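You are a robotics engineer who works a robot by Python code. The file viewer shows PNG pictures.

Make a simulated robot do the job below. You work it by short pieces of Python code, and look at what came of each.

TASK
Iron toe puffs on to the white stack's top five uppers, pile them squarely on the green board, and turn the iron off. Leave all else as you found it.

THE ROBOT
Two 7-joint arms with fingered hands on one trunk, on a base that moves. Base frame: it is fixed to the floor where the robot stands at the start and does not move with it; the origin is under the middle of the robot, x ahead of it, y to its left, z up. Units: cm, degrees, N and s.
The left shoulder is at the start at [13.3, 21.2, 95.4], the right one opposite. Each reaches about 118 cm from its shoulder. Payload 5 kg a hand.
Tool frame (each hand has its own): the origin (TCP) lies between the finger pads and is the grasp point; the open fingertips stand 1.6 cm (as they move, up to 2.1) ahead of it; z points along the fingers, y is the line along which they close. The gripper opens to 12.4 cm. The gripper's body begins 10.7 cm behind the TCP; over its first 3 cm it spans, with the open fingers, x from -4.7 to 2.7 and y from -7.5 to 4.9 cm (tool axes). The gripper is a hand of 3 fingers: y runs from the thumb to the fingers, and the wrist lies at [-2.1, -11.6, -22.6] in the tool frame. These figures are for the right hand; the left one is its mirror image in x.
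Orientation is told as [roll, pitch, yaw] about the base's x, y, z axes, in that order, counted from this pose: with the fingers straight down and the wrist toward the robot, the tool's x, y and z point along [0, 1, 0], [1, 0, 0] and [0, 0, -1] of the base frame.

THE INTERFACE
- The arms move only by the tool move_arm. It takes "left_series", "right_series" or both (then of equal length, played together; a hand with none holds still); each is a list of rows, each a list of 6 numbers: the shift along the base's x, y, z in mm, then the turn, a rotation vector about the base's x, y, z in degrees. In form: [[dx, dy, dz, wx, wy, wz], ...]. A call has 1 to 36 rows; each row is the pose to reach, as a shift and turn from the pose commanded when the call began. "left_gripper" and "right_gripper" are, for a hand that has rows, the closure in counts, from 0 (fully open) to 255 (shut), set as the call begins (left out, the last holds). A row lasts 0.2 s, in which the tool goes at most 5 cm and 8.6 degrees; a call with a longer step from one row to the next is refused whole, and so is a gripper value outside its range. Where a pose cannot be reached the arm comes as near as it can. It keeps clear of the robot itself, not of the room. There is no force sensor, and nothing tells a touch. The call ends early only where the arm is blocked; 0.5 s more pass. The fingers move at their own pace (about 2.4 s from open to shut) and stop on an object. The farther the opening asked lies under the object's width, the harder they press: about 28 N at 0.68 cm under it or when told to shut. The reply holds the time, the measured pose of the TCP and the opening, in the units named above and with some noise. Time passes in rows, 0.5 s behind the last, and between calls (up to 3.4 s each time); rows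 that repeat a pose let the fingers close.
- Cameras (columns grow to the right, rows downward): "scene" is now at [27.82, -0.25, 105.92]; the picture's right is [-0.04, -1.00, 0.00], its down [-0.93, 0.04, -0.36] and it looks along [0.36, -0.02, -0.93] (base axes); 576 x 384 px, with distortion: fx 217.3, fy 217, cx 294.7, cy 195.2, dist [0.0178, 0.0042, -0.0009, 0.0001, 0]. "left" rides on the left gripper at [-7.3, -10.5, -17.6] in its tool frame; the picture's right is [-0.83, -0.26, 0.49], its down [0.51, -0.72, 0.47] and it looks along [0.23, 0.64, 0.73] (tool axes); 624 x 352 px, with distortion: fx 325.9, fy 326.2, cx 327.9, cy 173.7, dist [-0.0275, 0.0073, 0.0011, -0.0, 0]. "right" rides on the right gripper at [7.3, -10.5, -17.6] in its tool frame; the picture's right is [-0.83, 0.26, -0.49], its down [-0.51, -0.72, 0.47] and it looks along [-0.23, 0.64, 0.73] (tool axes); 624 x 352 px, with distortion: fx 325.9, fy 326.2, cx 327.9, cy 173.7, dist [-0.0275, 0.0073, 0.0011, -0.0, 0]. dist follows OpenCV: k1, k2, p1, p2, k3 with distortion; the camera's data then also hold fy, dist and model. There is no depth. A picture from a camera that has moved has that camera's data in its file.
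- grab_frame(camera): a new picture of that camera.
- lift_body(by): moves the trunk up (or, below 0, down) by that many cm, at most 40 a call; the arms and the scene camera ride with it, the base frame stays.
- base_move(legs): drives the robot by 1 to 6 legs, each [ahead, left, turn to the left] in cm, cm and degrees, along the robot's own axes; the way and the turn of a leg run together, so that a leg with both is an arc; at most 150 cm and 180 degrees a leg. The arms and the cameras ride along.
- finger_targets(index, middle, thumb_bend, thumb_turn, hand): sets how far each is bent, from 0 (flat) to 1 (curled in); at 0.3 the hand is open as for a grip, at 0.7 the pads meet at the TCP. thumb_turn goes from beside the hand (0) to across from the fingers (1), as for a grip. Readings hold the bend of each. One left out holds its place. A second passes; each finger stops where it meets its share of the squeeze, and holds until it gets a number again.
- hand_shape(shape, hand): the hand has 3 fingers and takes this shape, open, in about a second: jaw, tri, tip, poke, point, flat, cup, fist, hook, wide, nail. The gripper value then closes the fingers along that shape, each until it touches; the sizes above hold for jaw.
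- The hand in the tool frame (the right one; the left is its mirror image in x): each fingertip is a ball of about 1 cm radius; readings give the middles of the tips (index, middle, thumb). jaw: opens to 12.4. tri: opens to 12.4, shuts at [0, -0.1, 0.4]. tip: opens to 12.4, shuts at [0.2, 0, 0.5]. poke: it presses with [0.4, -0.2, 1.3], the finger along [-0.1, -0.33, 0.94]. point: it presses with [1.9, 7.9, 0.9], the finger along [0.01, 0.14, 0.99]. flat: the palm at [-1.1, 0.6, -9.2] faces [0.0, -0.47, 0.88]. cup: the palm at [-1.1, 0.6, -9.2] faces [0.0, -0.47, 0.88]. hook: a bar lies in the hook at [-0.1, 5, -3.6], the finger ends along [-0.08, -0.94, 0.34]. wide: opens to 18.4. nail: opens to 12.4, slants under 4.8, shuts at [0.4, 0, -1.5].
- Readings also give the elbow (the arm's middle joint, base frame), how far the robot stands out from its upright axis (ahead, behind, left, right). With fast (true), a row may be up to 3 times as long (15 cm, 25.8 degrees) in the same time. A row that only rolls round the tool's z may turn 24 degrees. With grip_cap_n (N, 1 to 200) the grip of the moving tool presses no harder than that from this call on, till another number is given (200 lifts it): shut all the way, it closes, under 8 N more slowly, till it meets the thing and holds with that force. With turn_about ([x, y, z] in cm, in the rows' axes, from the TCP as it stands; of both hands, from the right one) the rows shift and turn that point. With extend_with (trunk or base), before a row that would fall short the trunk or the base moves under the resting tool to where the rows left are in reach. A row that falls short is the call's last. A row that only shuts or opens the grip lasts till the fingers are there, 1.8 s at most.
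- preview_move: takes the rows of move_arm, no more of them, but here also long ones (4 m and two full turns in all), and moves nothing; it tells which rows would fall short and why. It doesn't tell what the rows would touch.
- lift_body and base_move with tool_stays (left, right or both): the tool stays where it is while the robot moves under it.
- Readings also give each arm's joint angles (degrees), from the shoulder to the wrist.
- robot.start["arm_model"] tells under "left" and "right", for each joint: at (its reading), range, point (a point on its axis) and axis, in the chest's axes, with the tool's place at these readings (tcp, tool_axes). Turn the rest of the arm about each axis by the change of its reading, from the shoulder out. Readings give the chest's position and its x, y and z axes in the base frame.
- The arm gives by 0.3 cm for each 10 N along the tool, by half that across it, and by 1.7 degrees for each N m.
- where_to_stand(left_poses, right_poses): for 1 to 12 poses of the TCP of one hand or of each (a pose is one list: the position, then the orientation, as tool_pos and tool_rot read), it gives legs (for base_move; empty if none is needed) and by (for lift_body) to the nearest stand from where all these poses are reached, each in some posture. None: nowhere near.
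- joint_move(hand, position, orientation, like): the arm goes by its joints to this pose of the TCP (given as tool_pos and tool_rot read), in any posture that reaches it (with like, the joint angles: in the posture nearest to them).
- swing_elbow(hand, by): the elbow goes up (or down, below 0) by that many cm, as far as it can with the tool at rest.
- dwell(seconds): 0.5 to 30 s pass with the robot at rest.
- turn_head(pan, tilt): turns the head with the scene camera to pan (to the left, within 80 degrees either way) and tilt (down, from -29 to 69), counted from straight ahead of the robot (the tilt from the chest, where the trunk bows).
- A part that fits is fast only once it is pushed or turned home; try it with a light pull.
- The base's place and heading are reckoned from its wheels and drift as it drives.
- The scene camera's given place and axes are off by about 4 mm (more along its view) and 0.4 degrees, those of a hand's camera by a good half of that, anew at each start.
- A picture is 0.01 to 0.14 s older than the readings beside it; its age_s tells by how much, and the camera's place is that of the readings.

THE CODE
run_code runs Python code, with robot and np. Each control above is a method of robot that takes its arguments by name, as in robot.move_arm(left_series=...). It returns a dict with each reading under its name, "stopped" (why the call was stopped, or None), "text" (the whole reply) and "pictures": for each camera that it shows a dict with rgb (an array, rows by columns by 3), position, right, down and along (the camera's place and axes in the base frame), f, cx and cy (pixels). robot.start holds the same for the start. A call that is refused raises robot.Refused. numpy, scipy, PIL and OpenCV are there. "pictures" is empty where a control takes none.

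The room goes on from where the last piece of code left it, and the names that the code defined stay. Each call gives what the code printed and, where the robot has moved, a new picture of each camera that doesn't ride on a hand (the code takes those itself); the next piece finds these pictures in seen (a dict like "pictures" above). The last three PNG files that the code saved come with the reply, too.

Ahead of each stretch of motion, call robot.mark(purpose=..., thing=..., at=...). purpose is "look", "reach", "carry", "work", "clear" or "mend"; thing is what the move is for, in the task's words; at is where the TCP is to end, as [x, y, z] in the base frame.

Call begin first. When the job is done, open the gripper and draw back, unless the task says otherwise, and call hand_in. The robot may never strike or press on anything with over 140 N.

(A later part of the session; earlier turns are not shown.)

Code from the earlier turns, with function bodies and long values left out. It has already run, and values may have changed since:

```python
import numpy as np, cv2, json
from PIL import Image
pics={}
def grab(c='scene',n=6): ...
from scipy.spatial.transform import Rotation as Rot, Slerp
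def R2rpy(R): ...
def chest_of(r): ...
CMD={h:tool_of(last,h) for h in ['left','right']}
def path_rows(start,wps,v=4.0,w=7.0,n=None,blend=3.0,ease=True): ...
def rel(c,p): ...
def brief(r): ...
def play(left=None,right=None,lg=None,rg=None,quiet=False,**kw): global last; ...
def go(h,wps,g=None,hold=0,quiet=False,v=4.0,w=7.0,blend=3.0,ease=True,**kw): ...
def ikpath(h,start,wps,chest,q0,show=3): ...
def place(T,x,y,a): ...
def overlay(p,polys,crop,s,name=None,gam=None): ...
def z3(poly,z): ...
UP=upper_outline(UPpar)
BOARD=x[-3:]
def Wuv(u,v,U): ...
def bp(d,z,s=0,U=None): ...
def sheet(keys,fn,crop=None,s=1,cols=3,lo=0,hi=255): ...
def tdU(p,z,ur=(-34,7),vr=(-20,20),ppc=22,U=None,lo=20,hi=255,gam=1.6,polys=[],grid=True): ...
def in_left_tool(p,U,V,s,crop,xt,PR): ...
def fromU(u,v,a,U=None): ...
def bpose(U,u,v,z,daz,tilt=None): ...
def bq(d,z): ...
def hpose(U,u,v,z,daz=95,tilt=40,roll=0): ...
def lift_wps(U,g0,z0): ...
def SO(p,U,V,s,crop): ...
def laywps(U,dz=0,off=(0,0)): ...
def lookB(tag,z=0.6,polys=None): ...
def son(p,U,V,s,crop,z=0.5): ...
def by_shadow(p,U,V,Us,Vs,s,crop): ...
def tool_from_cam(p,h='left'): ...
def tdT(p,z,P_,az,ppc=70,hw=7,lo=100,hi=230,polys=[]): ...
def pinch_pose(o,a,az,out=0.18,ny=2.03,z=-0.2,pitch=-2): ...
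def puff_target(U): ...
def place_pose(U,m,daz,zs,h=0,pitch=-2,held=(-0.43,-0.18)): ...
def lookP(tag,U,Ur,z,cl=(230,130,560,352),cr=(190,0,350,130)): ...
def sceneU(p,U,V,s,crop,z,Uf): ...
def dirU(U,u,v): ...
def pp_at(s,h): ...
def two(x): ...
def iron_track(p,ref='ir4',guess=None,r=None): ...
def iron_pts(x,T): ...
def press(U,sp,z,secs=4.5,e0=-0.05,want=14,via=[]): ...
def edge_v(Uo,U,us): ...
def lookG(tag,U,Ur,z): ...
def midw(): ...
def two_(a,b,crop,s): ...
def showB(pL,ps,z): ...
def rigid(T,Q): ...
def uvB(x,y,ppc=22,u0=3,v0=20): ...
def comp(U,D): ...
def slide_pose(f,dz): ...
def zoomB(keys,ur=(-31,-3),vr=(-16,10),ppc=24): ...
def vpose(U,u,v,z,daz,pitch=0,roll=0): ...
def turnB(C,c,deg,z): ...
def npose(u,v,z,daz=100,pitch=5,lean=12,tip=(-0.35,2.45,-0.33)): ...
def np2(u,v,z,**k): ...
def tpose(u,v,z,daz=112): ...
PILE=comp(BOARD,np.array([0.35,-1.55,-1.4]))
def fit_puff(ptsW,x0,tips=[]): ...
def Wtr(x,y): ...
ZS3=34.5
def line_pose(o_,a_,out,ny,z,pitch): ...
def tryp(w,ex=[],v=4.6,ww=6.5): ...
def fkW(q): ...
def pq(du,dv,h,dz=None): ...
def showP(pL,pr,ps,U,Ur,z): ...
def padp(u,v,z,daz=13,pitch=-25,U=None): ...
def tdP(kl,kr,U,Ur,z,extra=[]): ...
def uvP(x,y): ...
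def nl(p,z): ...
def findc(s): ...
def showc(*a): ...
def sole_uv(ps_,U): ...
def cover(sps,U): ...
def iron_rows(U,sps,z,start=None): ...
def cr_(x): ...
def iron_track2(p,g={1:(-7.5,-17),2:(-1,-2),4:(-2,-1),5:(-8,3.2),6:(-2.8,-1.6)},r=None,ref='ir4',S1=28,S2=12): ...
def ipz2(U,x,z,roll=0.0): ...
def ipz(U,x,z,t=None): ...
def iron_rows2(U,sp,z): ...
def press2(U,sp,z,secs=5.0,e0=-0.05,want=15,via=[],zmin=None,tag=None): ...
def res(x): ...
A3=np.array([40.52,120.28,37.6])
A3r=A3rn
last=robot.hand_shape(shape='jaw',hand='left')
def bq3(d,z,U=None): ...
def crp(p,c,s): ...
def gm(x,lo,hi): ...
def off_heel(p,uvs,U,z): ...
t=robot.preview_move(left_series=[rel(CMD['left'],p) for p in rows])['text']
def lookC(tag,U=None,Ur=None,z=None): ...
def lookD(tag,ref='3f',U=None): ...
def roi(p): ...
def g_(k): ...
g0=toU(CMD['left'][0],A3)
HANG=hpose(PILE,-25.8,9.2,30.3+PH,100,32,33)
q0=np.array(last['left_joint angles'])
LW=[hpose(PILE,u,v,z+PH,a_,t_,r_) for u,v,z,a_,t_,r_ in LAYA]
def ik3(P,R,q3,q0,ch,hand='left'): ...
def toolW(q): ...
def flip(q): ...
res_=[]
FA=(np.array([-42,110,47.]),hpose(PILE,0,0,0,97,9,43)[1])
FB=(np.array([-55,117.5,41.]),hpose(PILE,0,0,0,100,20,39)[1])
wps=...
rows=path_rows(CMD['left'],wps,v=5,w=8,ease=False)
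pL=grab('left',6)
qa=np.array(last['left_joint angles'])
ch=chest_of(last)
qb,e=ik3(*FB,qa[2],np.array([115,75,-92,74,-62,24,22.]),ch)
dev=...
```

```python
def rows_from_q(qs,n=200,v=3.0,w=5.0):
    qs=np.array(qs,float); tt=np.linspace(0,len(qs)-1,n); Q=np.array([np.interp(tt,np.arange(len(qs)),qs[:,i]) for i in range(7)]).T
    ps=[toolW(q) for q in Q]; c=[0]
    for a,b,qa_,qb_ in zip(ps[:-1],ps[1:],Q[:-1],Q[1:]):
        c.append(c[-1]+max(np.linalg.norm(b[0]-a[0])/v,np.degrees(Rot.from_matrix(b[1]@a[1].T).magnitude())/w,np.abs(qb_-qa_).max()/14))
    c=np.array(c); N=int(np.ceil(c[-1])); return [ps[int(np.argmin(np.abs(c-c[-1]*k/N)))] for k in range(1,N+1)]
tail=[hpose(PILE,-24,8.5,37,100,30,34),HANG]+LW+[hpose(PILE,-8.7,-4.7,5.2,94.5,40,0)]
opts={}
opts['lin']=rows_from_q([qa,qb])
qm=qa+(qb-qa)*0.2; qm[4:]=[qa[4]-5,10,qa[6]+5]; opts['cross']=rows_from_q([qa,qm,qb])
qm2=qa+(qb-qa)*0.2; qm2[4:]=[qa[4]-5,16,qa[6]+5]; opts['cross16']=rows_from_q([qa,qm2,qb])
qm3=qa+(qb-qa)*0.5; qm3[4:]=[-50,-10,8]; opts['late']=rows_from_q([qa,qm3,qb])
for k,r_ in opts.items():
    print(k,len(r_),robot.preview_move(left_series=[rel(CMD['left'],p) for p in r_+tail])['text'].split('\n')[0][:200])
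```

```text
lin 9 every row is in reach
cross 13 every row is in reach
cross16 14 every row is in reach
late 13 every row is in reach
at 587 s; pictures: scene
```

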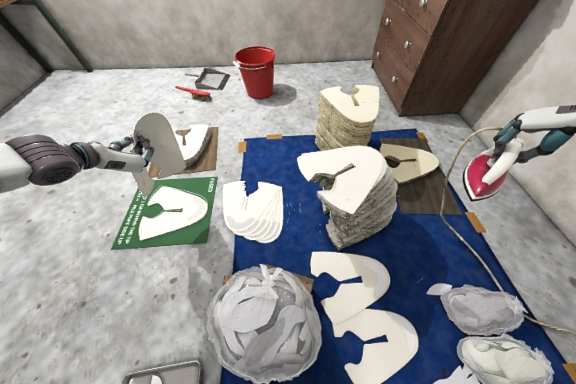

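```python
rows=opts['lin']; rows=rows+path_rows(rows[-1],[hpose(PILE,-24,8.5,37,100,30,34),HANG],v=1.8,w=4)
t=robot.preview_move(left_series=[rel(CMD['left'],p) for p in rows+tail[2:]])['text']; print(len(rows),t[:100]); assert t.startswith('every')
play(left=rows)
pics['h3']=grab('left',4); pics['sh3']=grab('scene',14); pics['rs4']=grab('right',12)
Image.fromarray(np.vstack([two_('c2','c3',(250,0,624,352),2.2),two_('h2','h3',(250,0,624,352),2.2)])).save('b.png')
Image.fromarray(two_('sh2','sh3',(100,150,210,250),8)).save('a.png')
overlay(pics['rs4'],[(z3(place(UP,*A3r),ZS3-0.2),(0,200,0))],(50,0,350,140),4.5,'c.png',gam=1.2)
```

```text
19 every row is in reach
left fingertips at the last pose, as now bent (base frame): [[-45.2, 108.6, 4.
left [-62.52, 121.32, 30.71] [41.0, 45.3, -25.5] w 0.0 q [120.7, 53.6, -119.1, 32.9, -22.1, 42.5, -8.6] cmd-err [-0.17  0.09 -0.03]
right [66.04, 98.96, 51.13] [0.1, -0.1, 135.0] w 0.82 q [-47.9, 104.2, 85.1, 86.8, 117.2, -52.6, -50.2] cmd-err [ 0.04 -0.04  0.13]
t 591.0 base [8.23, 22.49, 85.6] chest [9.51, 37.53, 84.77] stopped None
at 594 s; pictures: scene, b.png, a.png, c.png
```

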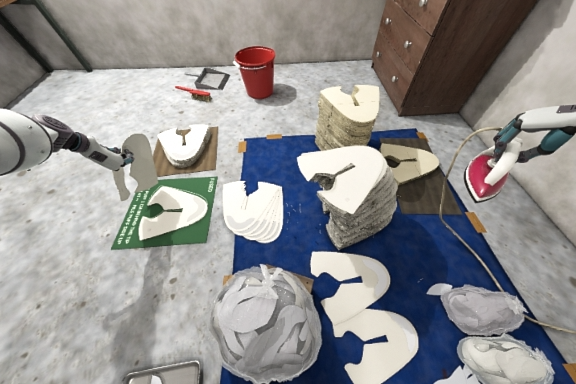

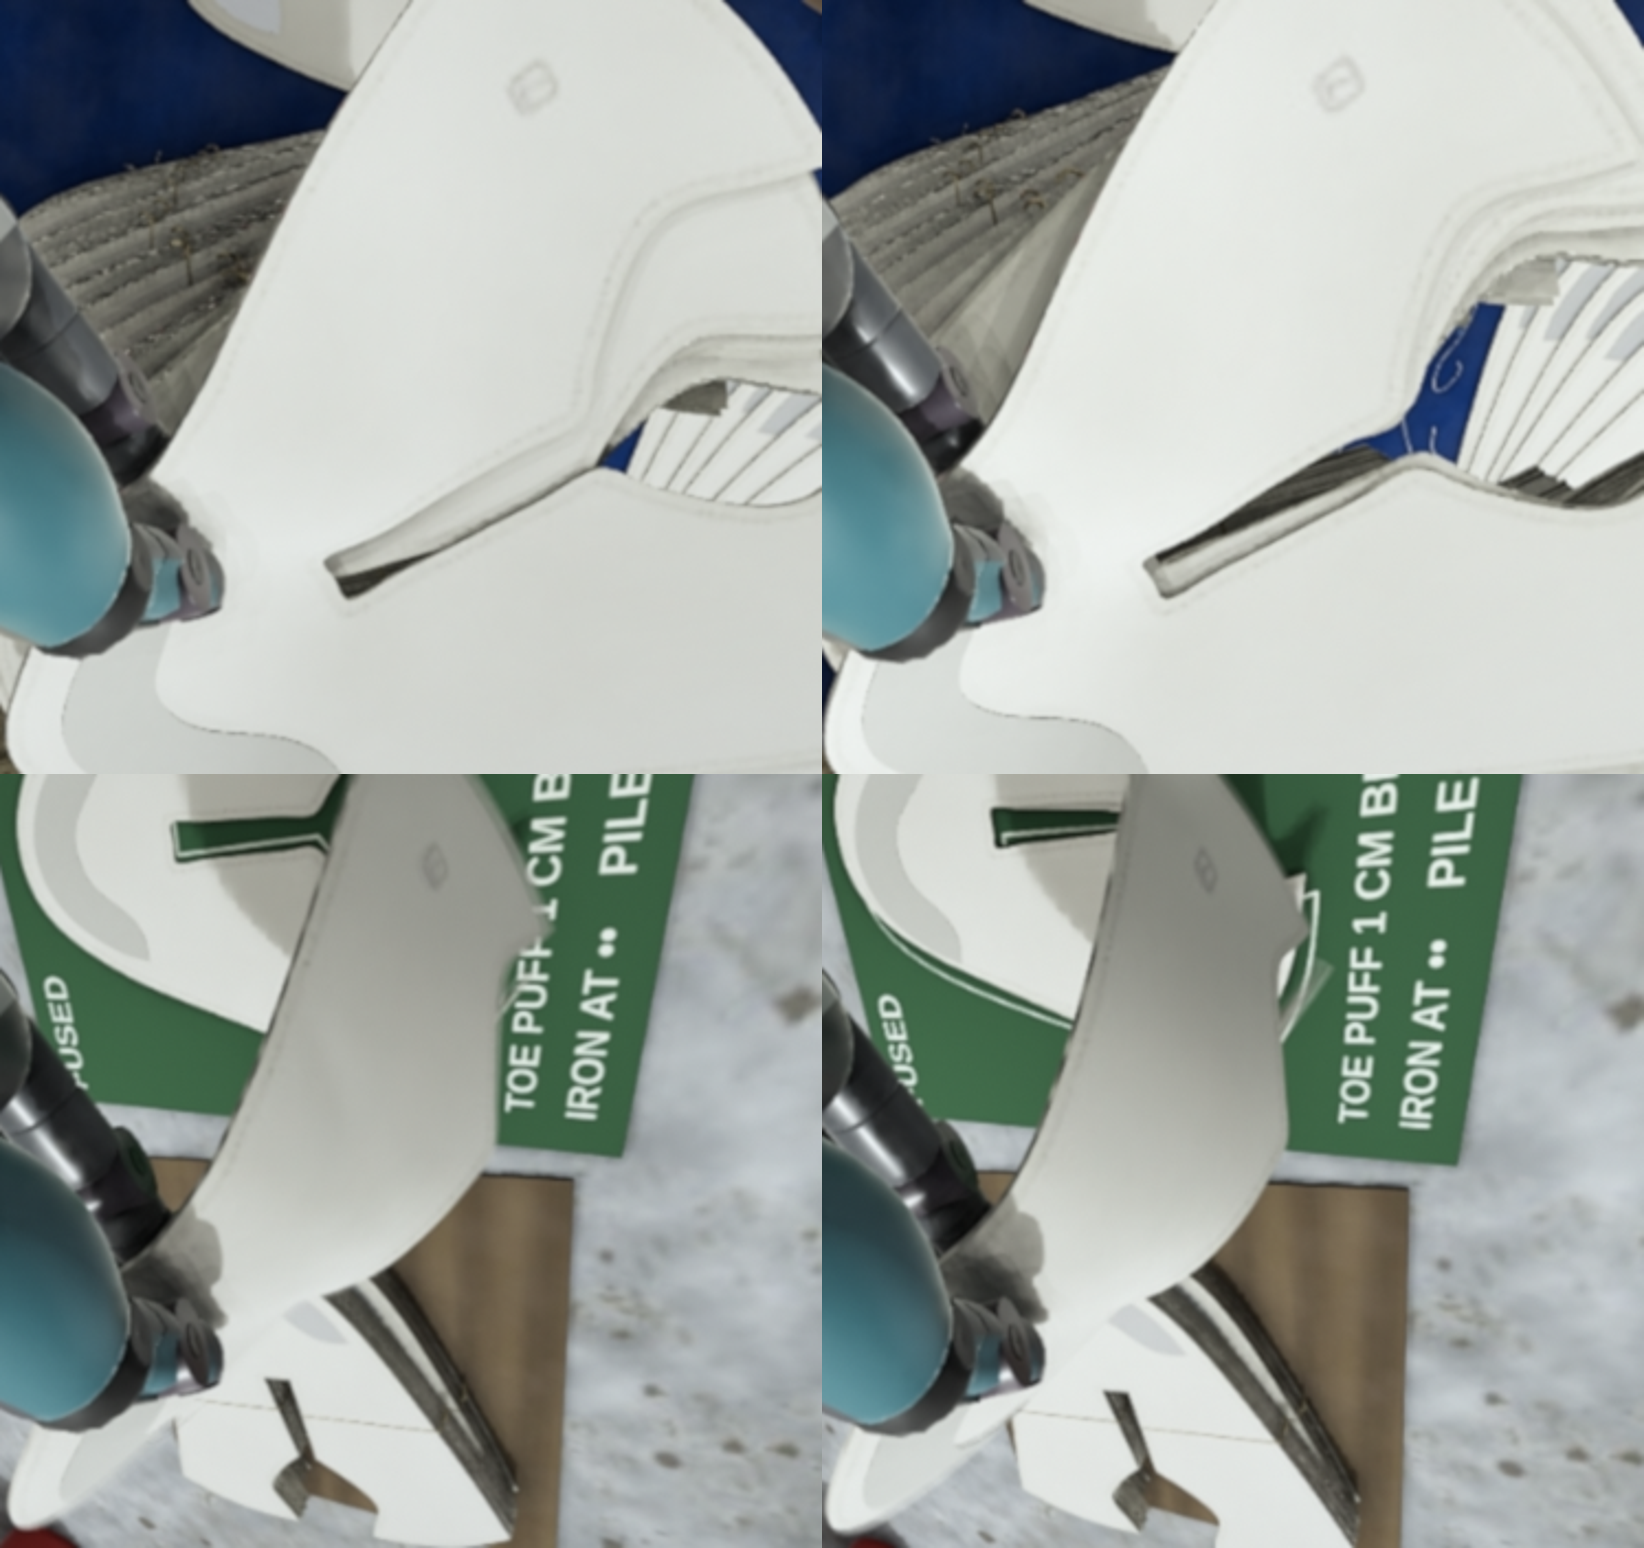

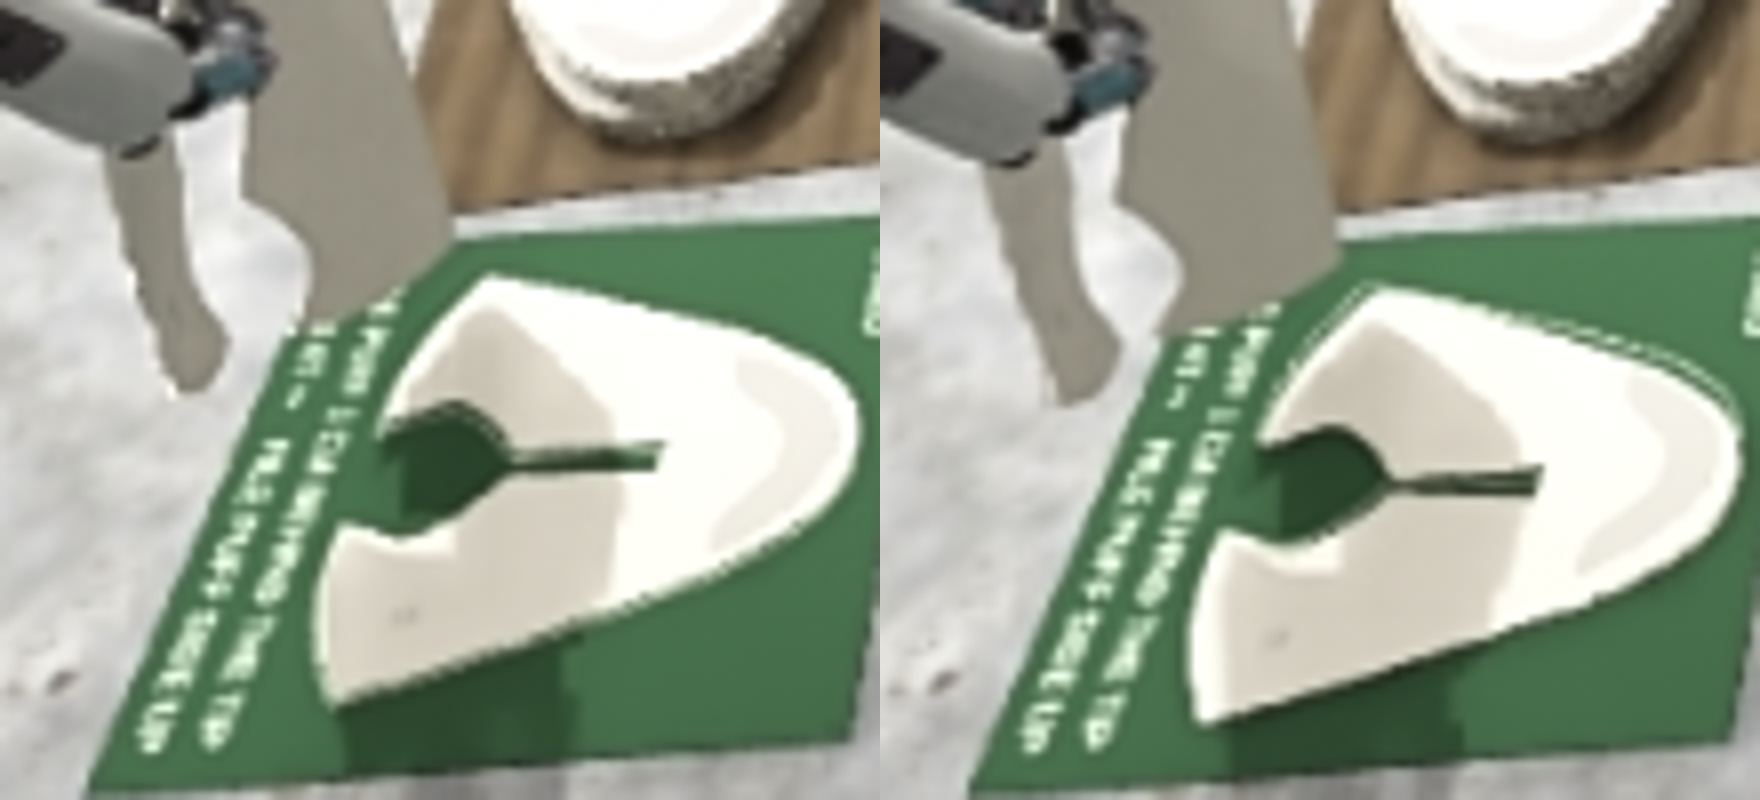

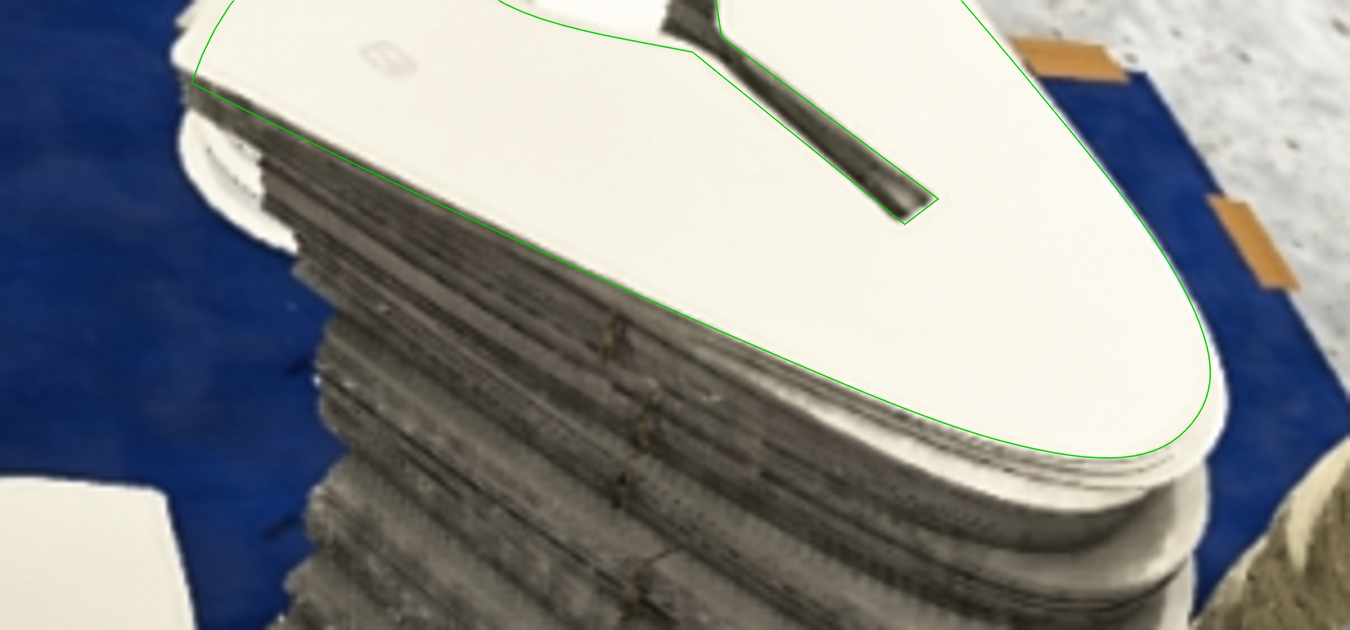

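```python
rows=path_rows(CMD['left'],LW[:5],v=1.6,w=3.5,blend=1.2)
t=robot.preview_move(left_series=[rel(CMD['left'],p) for p in rows+tail[-4:]])['text']; print(len(rows),t[:100]); assert t.startswith('every')
play(left=rows)
pL=grab('left',6); pics['l3a']=pL; ps=grab('scene',16); pics['sl3a']=ps
def showB2(pL,ps,z):
    q=dict(ps); q['cx']=ps['cx']+2.5; q['cy']=ps['cy']+0.9; pb=[(place(UP,*PILE),(255,0,0))]
    Image.fromarray(np.hstack([tdU(pL,z,ur=(-35,3),U=PILE,polys=pb,gam=1.8,lo=60,hi=240),tdU(q,z,ur=(-35,3),U=PILE,polys=pb,gam=2,lo=60,hi=255)])).save('a.png')
showB2(pL,ps,1.0)
Image.fromarray(two_('l2a','l3a',(330,0,624,300),3)).save('b.png')
Image.fromarray(two_('sl2a','sl3a',(120,170,215,250),9)).save('c.png')
```

```text
20 every row is in reach
left fingertips at the last pose, as now bent (base frame): [[-45.2, 108.6, 4.
left [-51.65, 108.84, 16.69] [71.7, 38.5, 0.2] w 0.0 q [77.1, 62.9, -72.1, 60.8, 17.9, 19.8, -62.4] cmd-err [ 0.08  0.16 -0.15]
right [66.03, 98.98, 51.1] [0.1, 0.0, 135.0] w 0.81 q [-48.0, 104.3, 85.1, 86.7, 117.3, -52.5, -50.3] cmd-err [ 0.03 -0.02  0.1 ]
t 598.8 base [8.23, 22.49, 85.6] chest [9.48, 37.58, 84.86] stopped None
at 599 s; pictures: scene, a.png, b.png, c.png
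```

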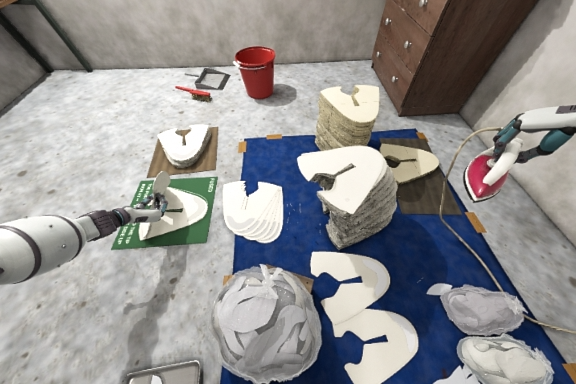

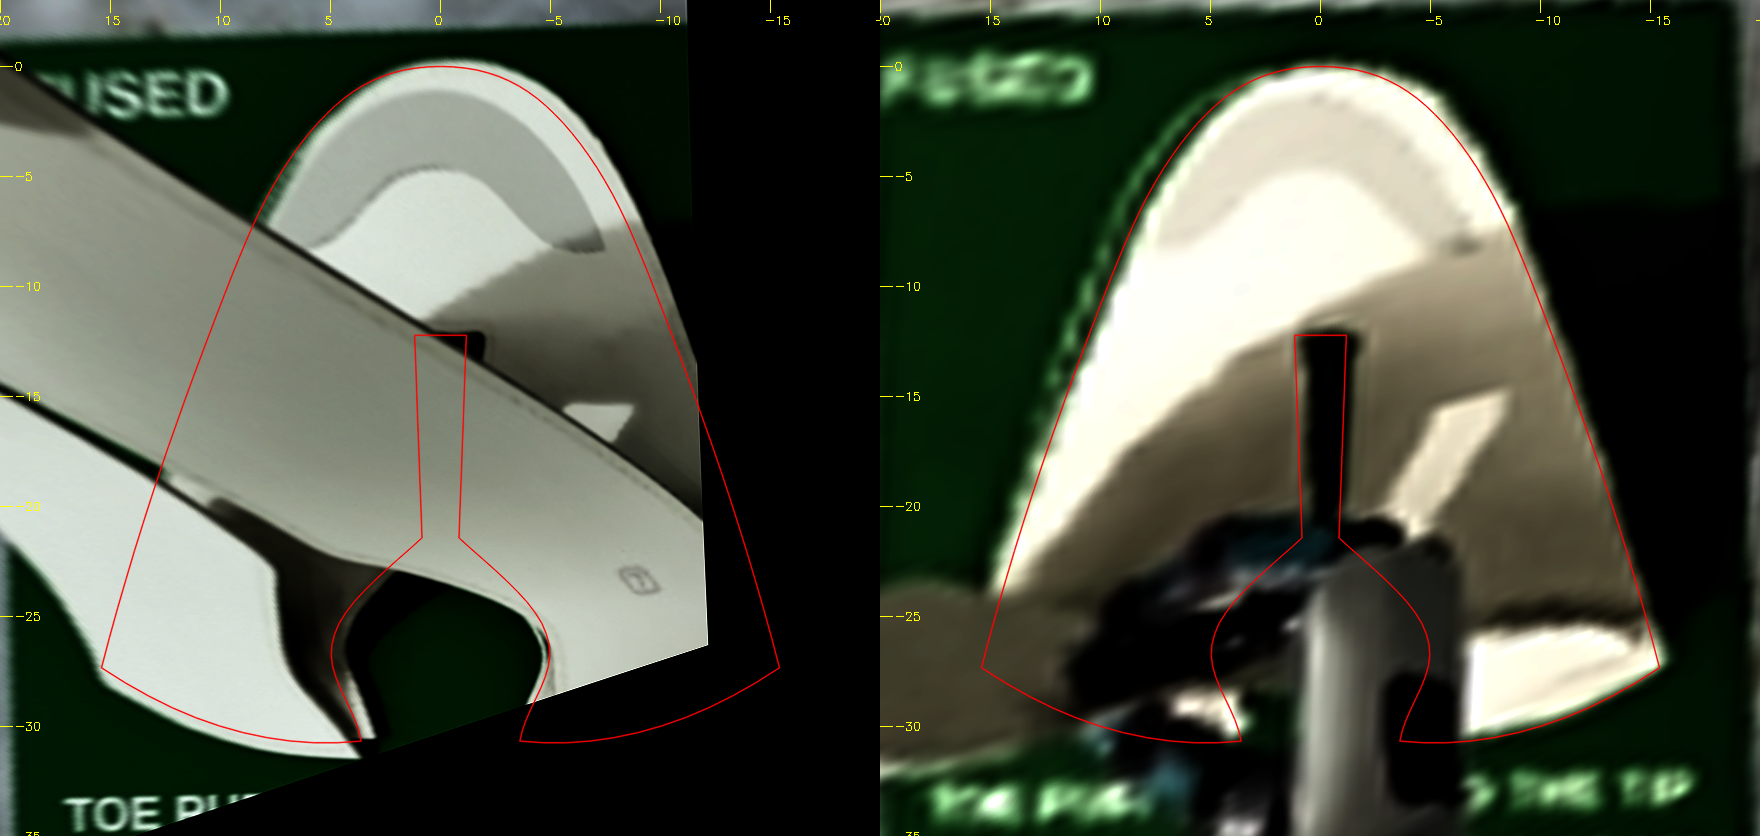

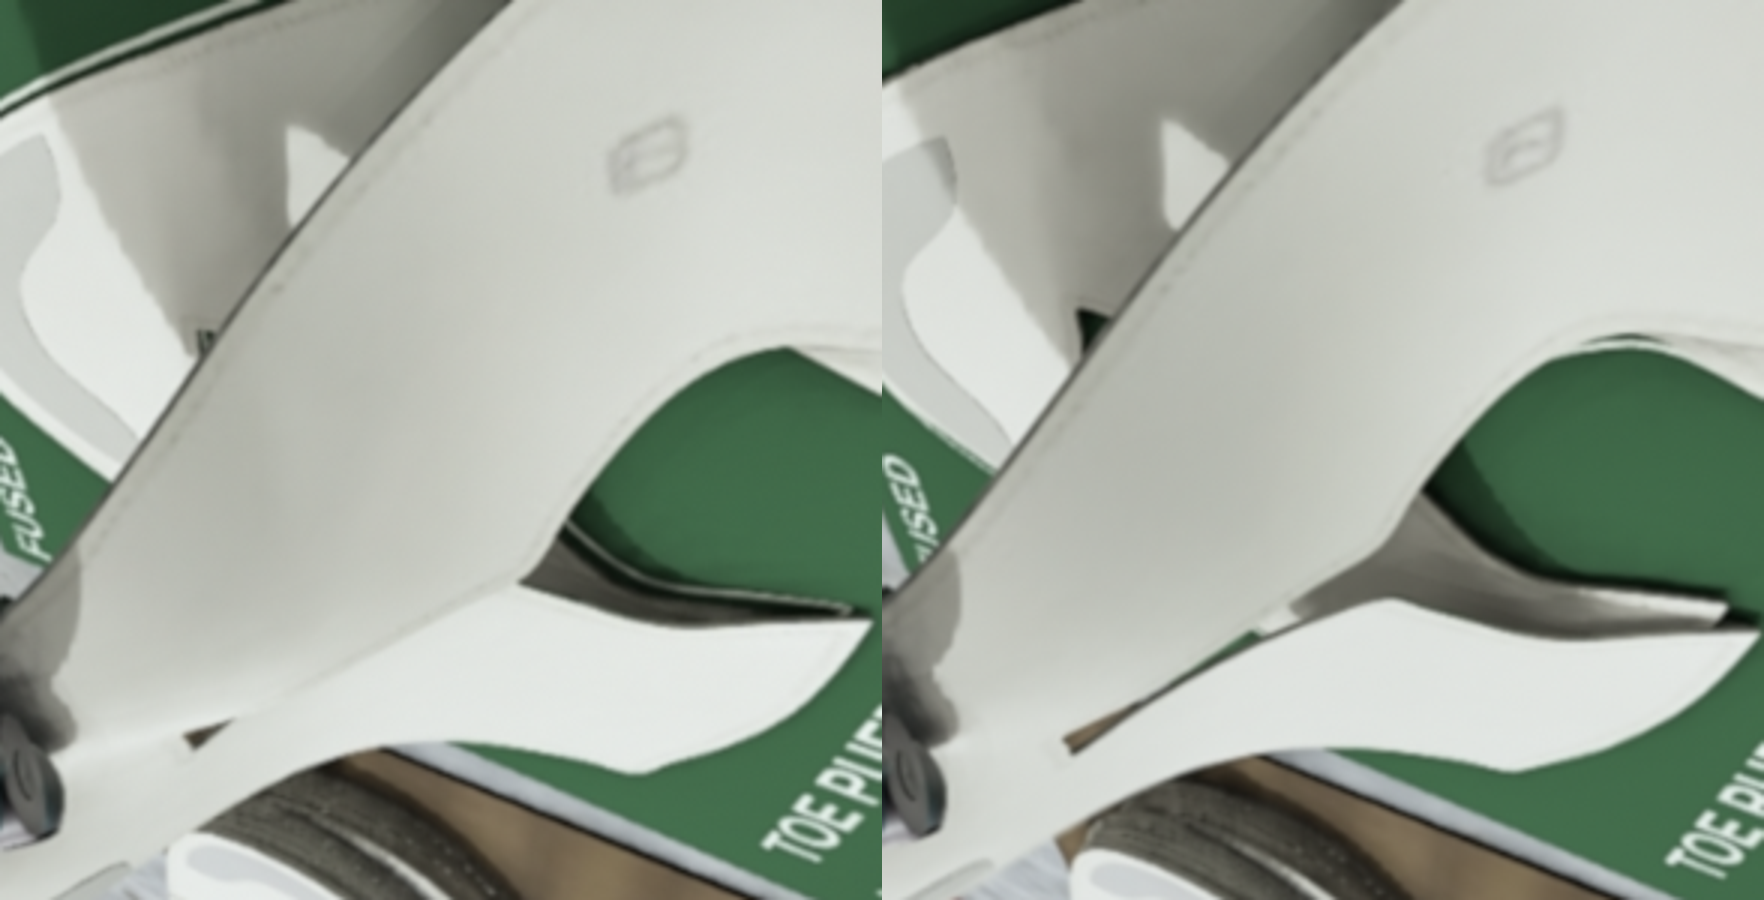

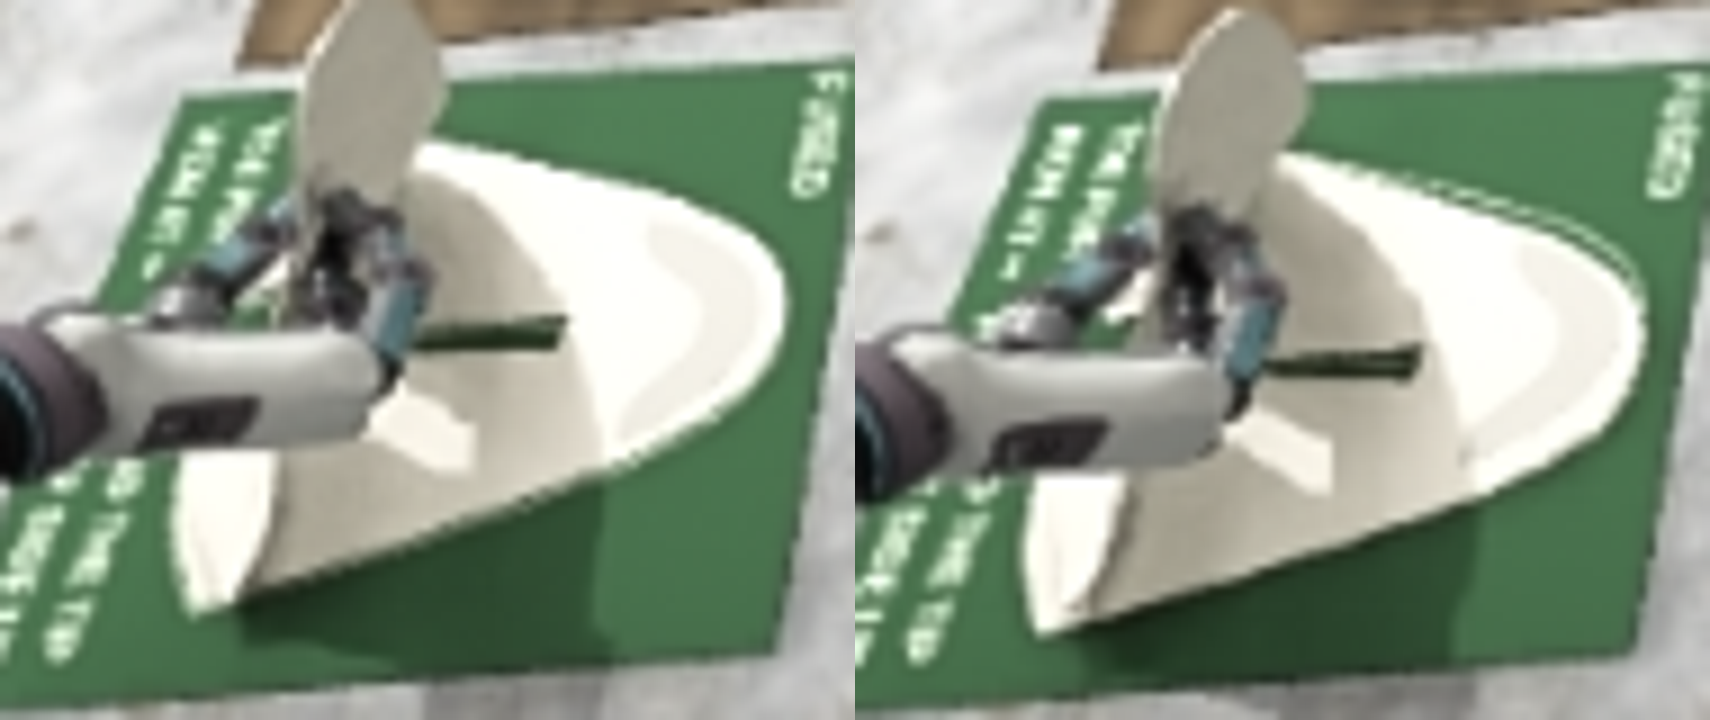

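```python
FIN=hpose(PILE,-8.8,-4.7,5.3,94.5,40,0)
go('left',LW[5:7]+[hpose(PILE,-9.0,-4.65,7.6,94.5,31,17),FIN],v=1.5,w=4,blend=1.0)
pL=grab('left',8); pics['l3b']=pL; ps=grab('scene',16); pics['sl3b']=ps
showB2(pL,ps,1.0); overlay(pL,[],(200,0,624,352),2.8,'b.png',gam=1.8)
```

```text
left [-44.58, 108.49, 5.18] [0.0, 50.0, -81.8] w 0.0 q [116.1, 40.3, -145.8, 53.5, -53.7, 14.0, 14.6] cmd-err [-0.08  0.05 -0.12]
right [66.02, 98.99, 51.07] [0.1, -0.1, 135.0] w 0.89 q [-48.0, 104.3, 85.1, 86.8, 117.3, -52.5, -50.3] cmd-err [ 0.02 -0.01  0.07]
t 603.0 base [8.23, 22.49, 85.6] chest [9.57, 37.62, 84.71] stopped None
at 605 s; pictures: scene, a.png, b.png
```

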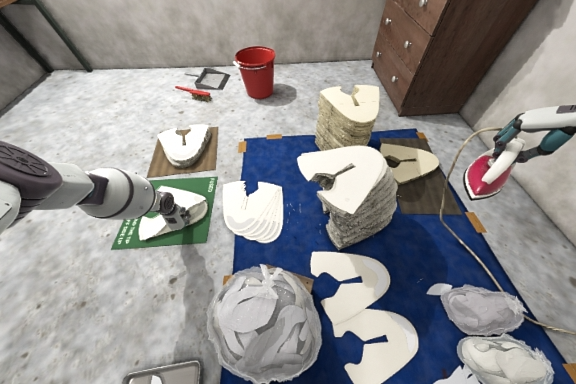

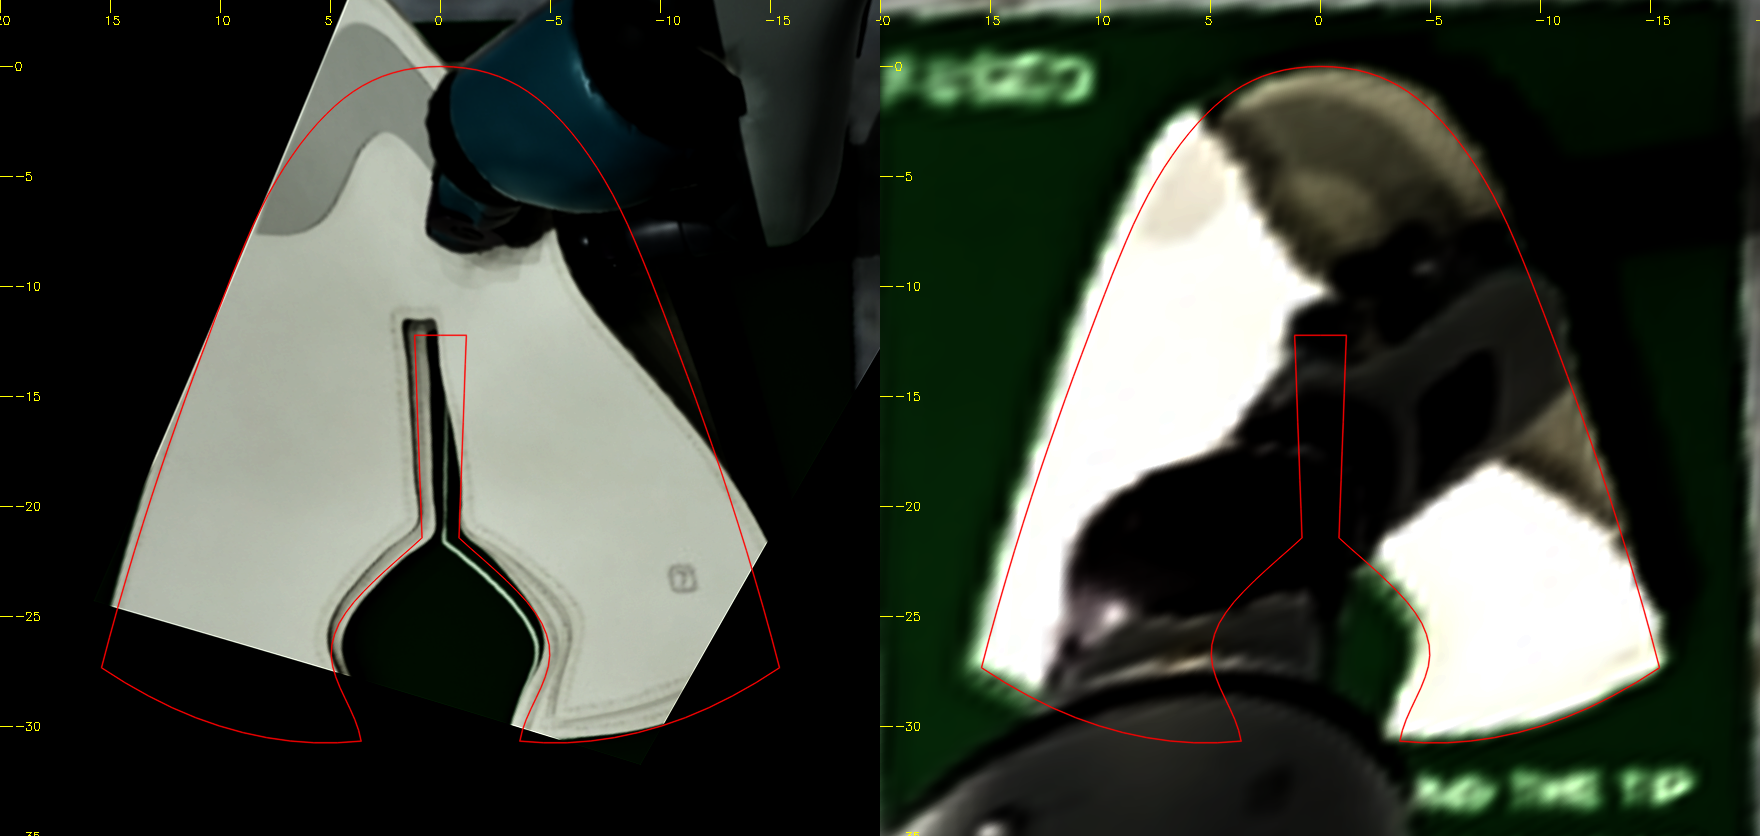

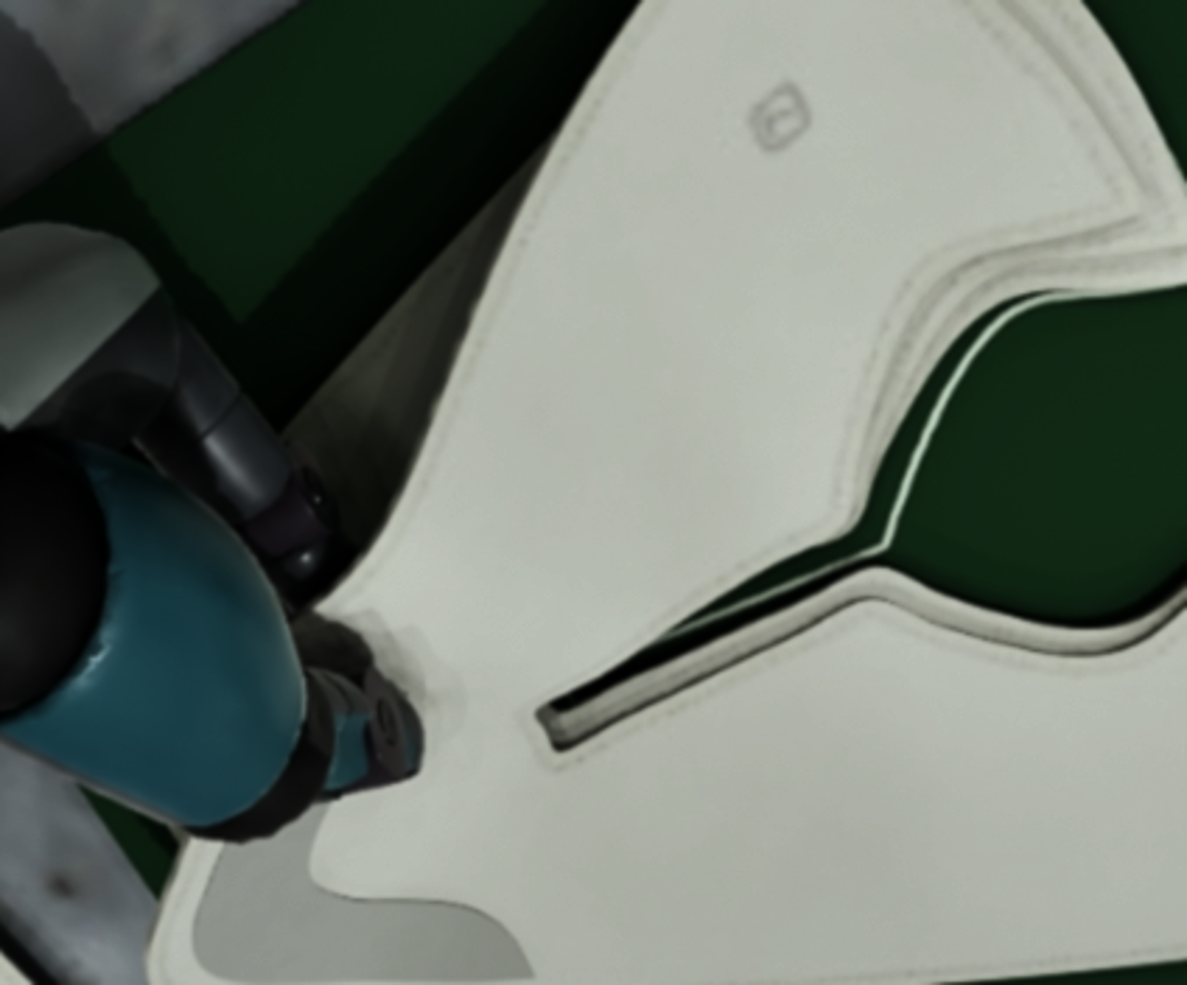

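```python
go('left',[hpose(PILE,-8.95,-5.3,5.1,94.5,40,0)],v=0.4,quiet=True)
robot.mark(purpose='clear',thing='upper 3',at=[float(v) for v in np.round(hpose(PILE,-12,-13.5,13)[0],1)])
rows=[CMD['left']]*2+path_rows(CMD['left'],[hpose(PILE,-8.6,-10.5,5.1,94.5,40,0),hpose(PILE,-12,-14.5,13,94.5,38,0)],v=1.6,w=4,blend=1.0)
play(left=rows,lg=210)
pL=grab('left',8); pics['l3c']=pL; ps=grab('scene',16); pics['sl3c']=ps
showB2(pL,ps,1.05); overlay(pL,[],(200,0,624,352),2.8,'b.png',gam=1.8)
```

```text
left [-47.08, 98.55, 12.88] [-0.4, 52.0, -82.5] w 2.29 q [112.3, 64.8, -120.6, 81.3, -116.9, 25.0, 53.3] cmd-err [-0.01  0.1  -0.12]
right [66.03, 98.99, 51.08] [0.1, -0.1, 135.0] w 0.9 q [-48.0, 104.3, 85.1, 86.7, 117.3, -52.4, -50.3] cmd-err [ 0.03 -0.01  0.08]
t 610.1 base [8.23, 22.49, 85.6] chest [9.53, 37.66, 85.01] stopped None
at 612 s; pictures: scene, a.png, b.png
```

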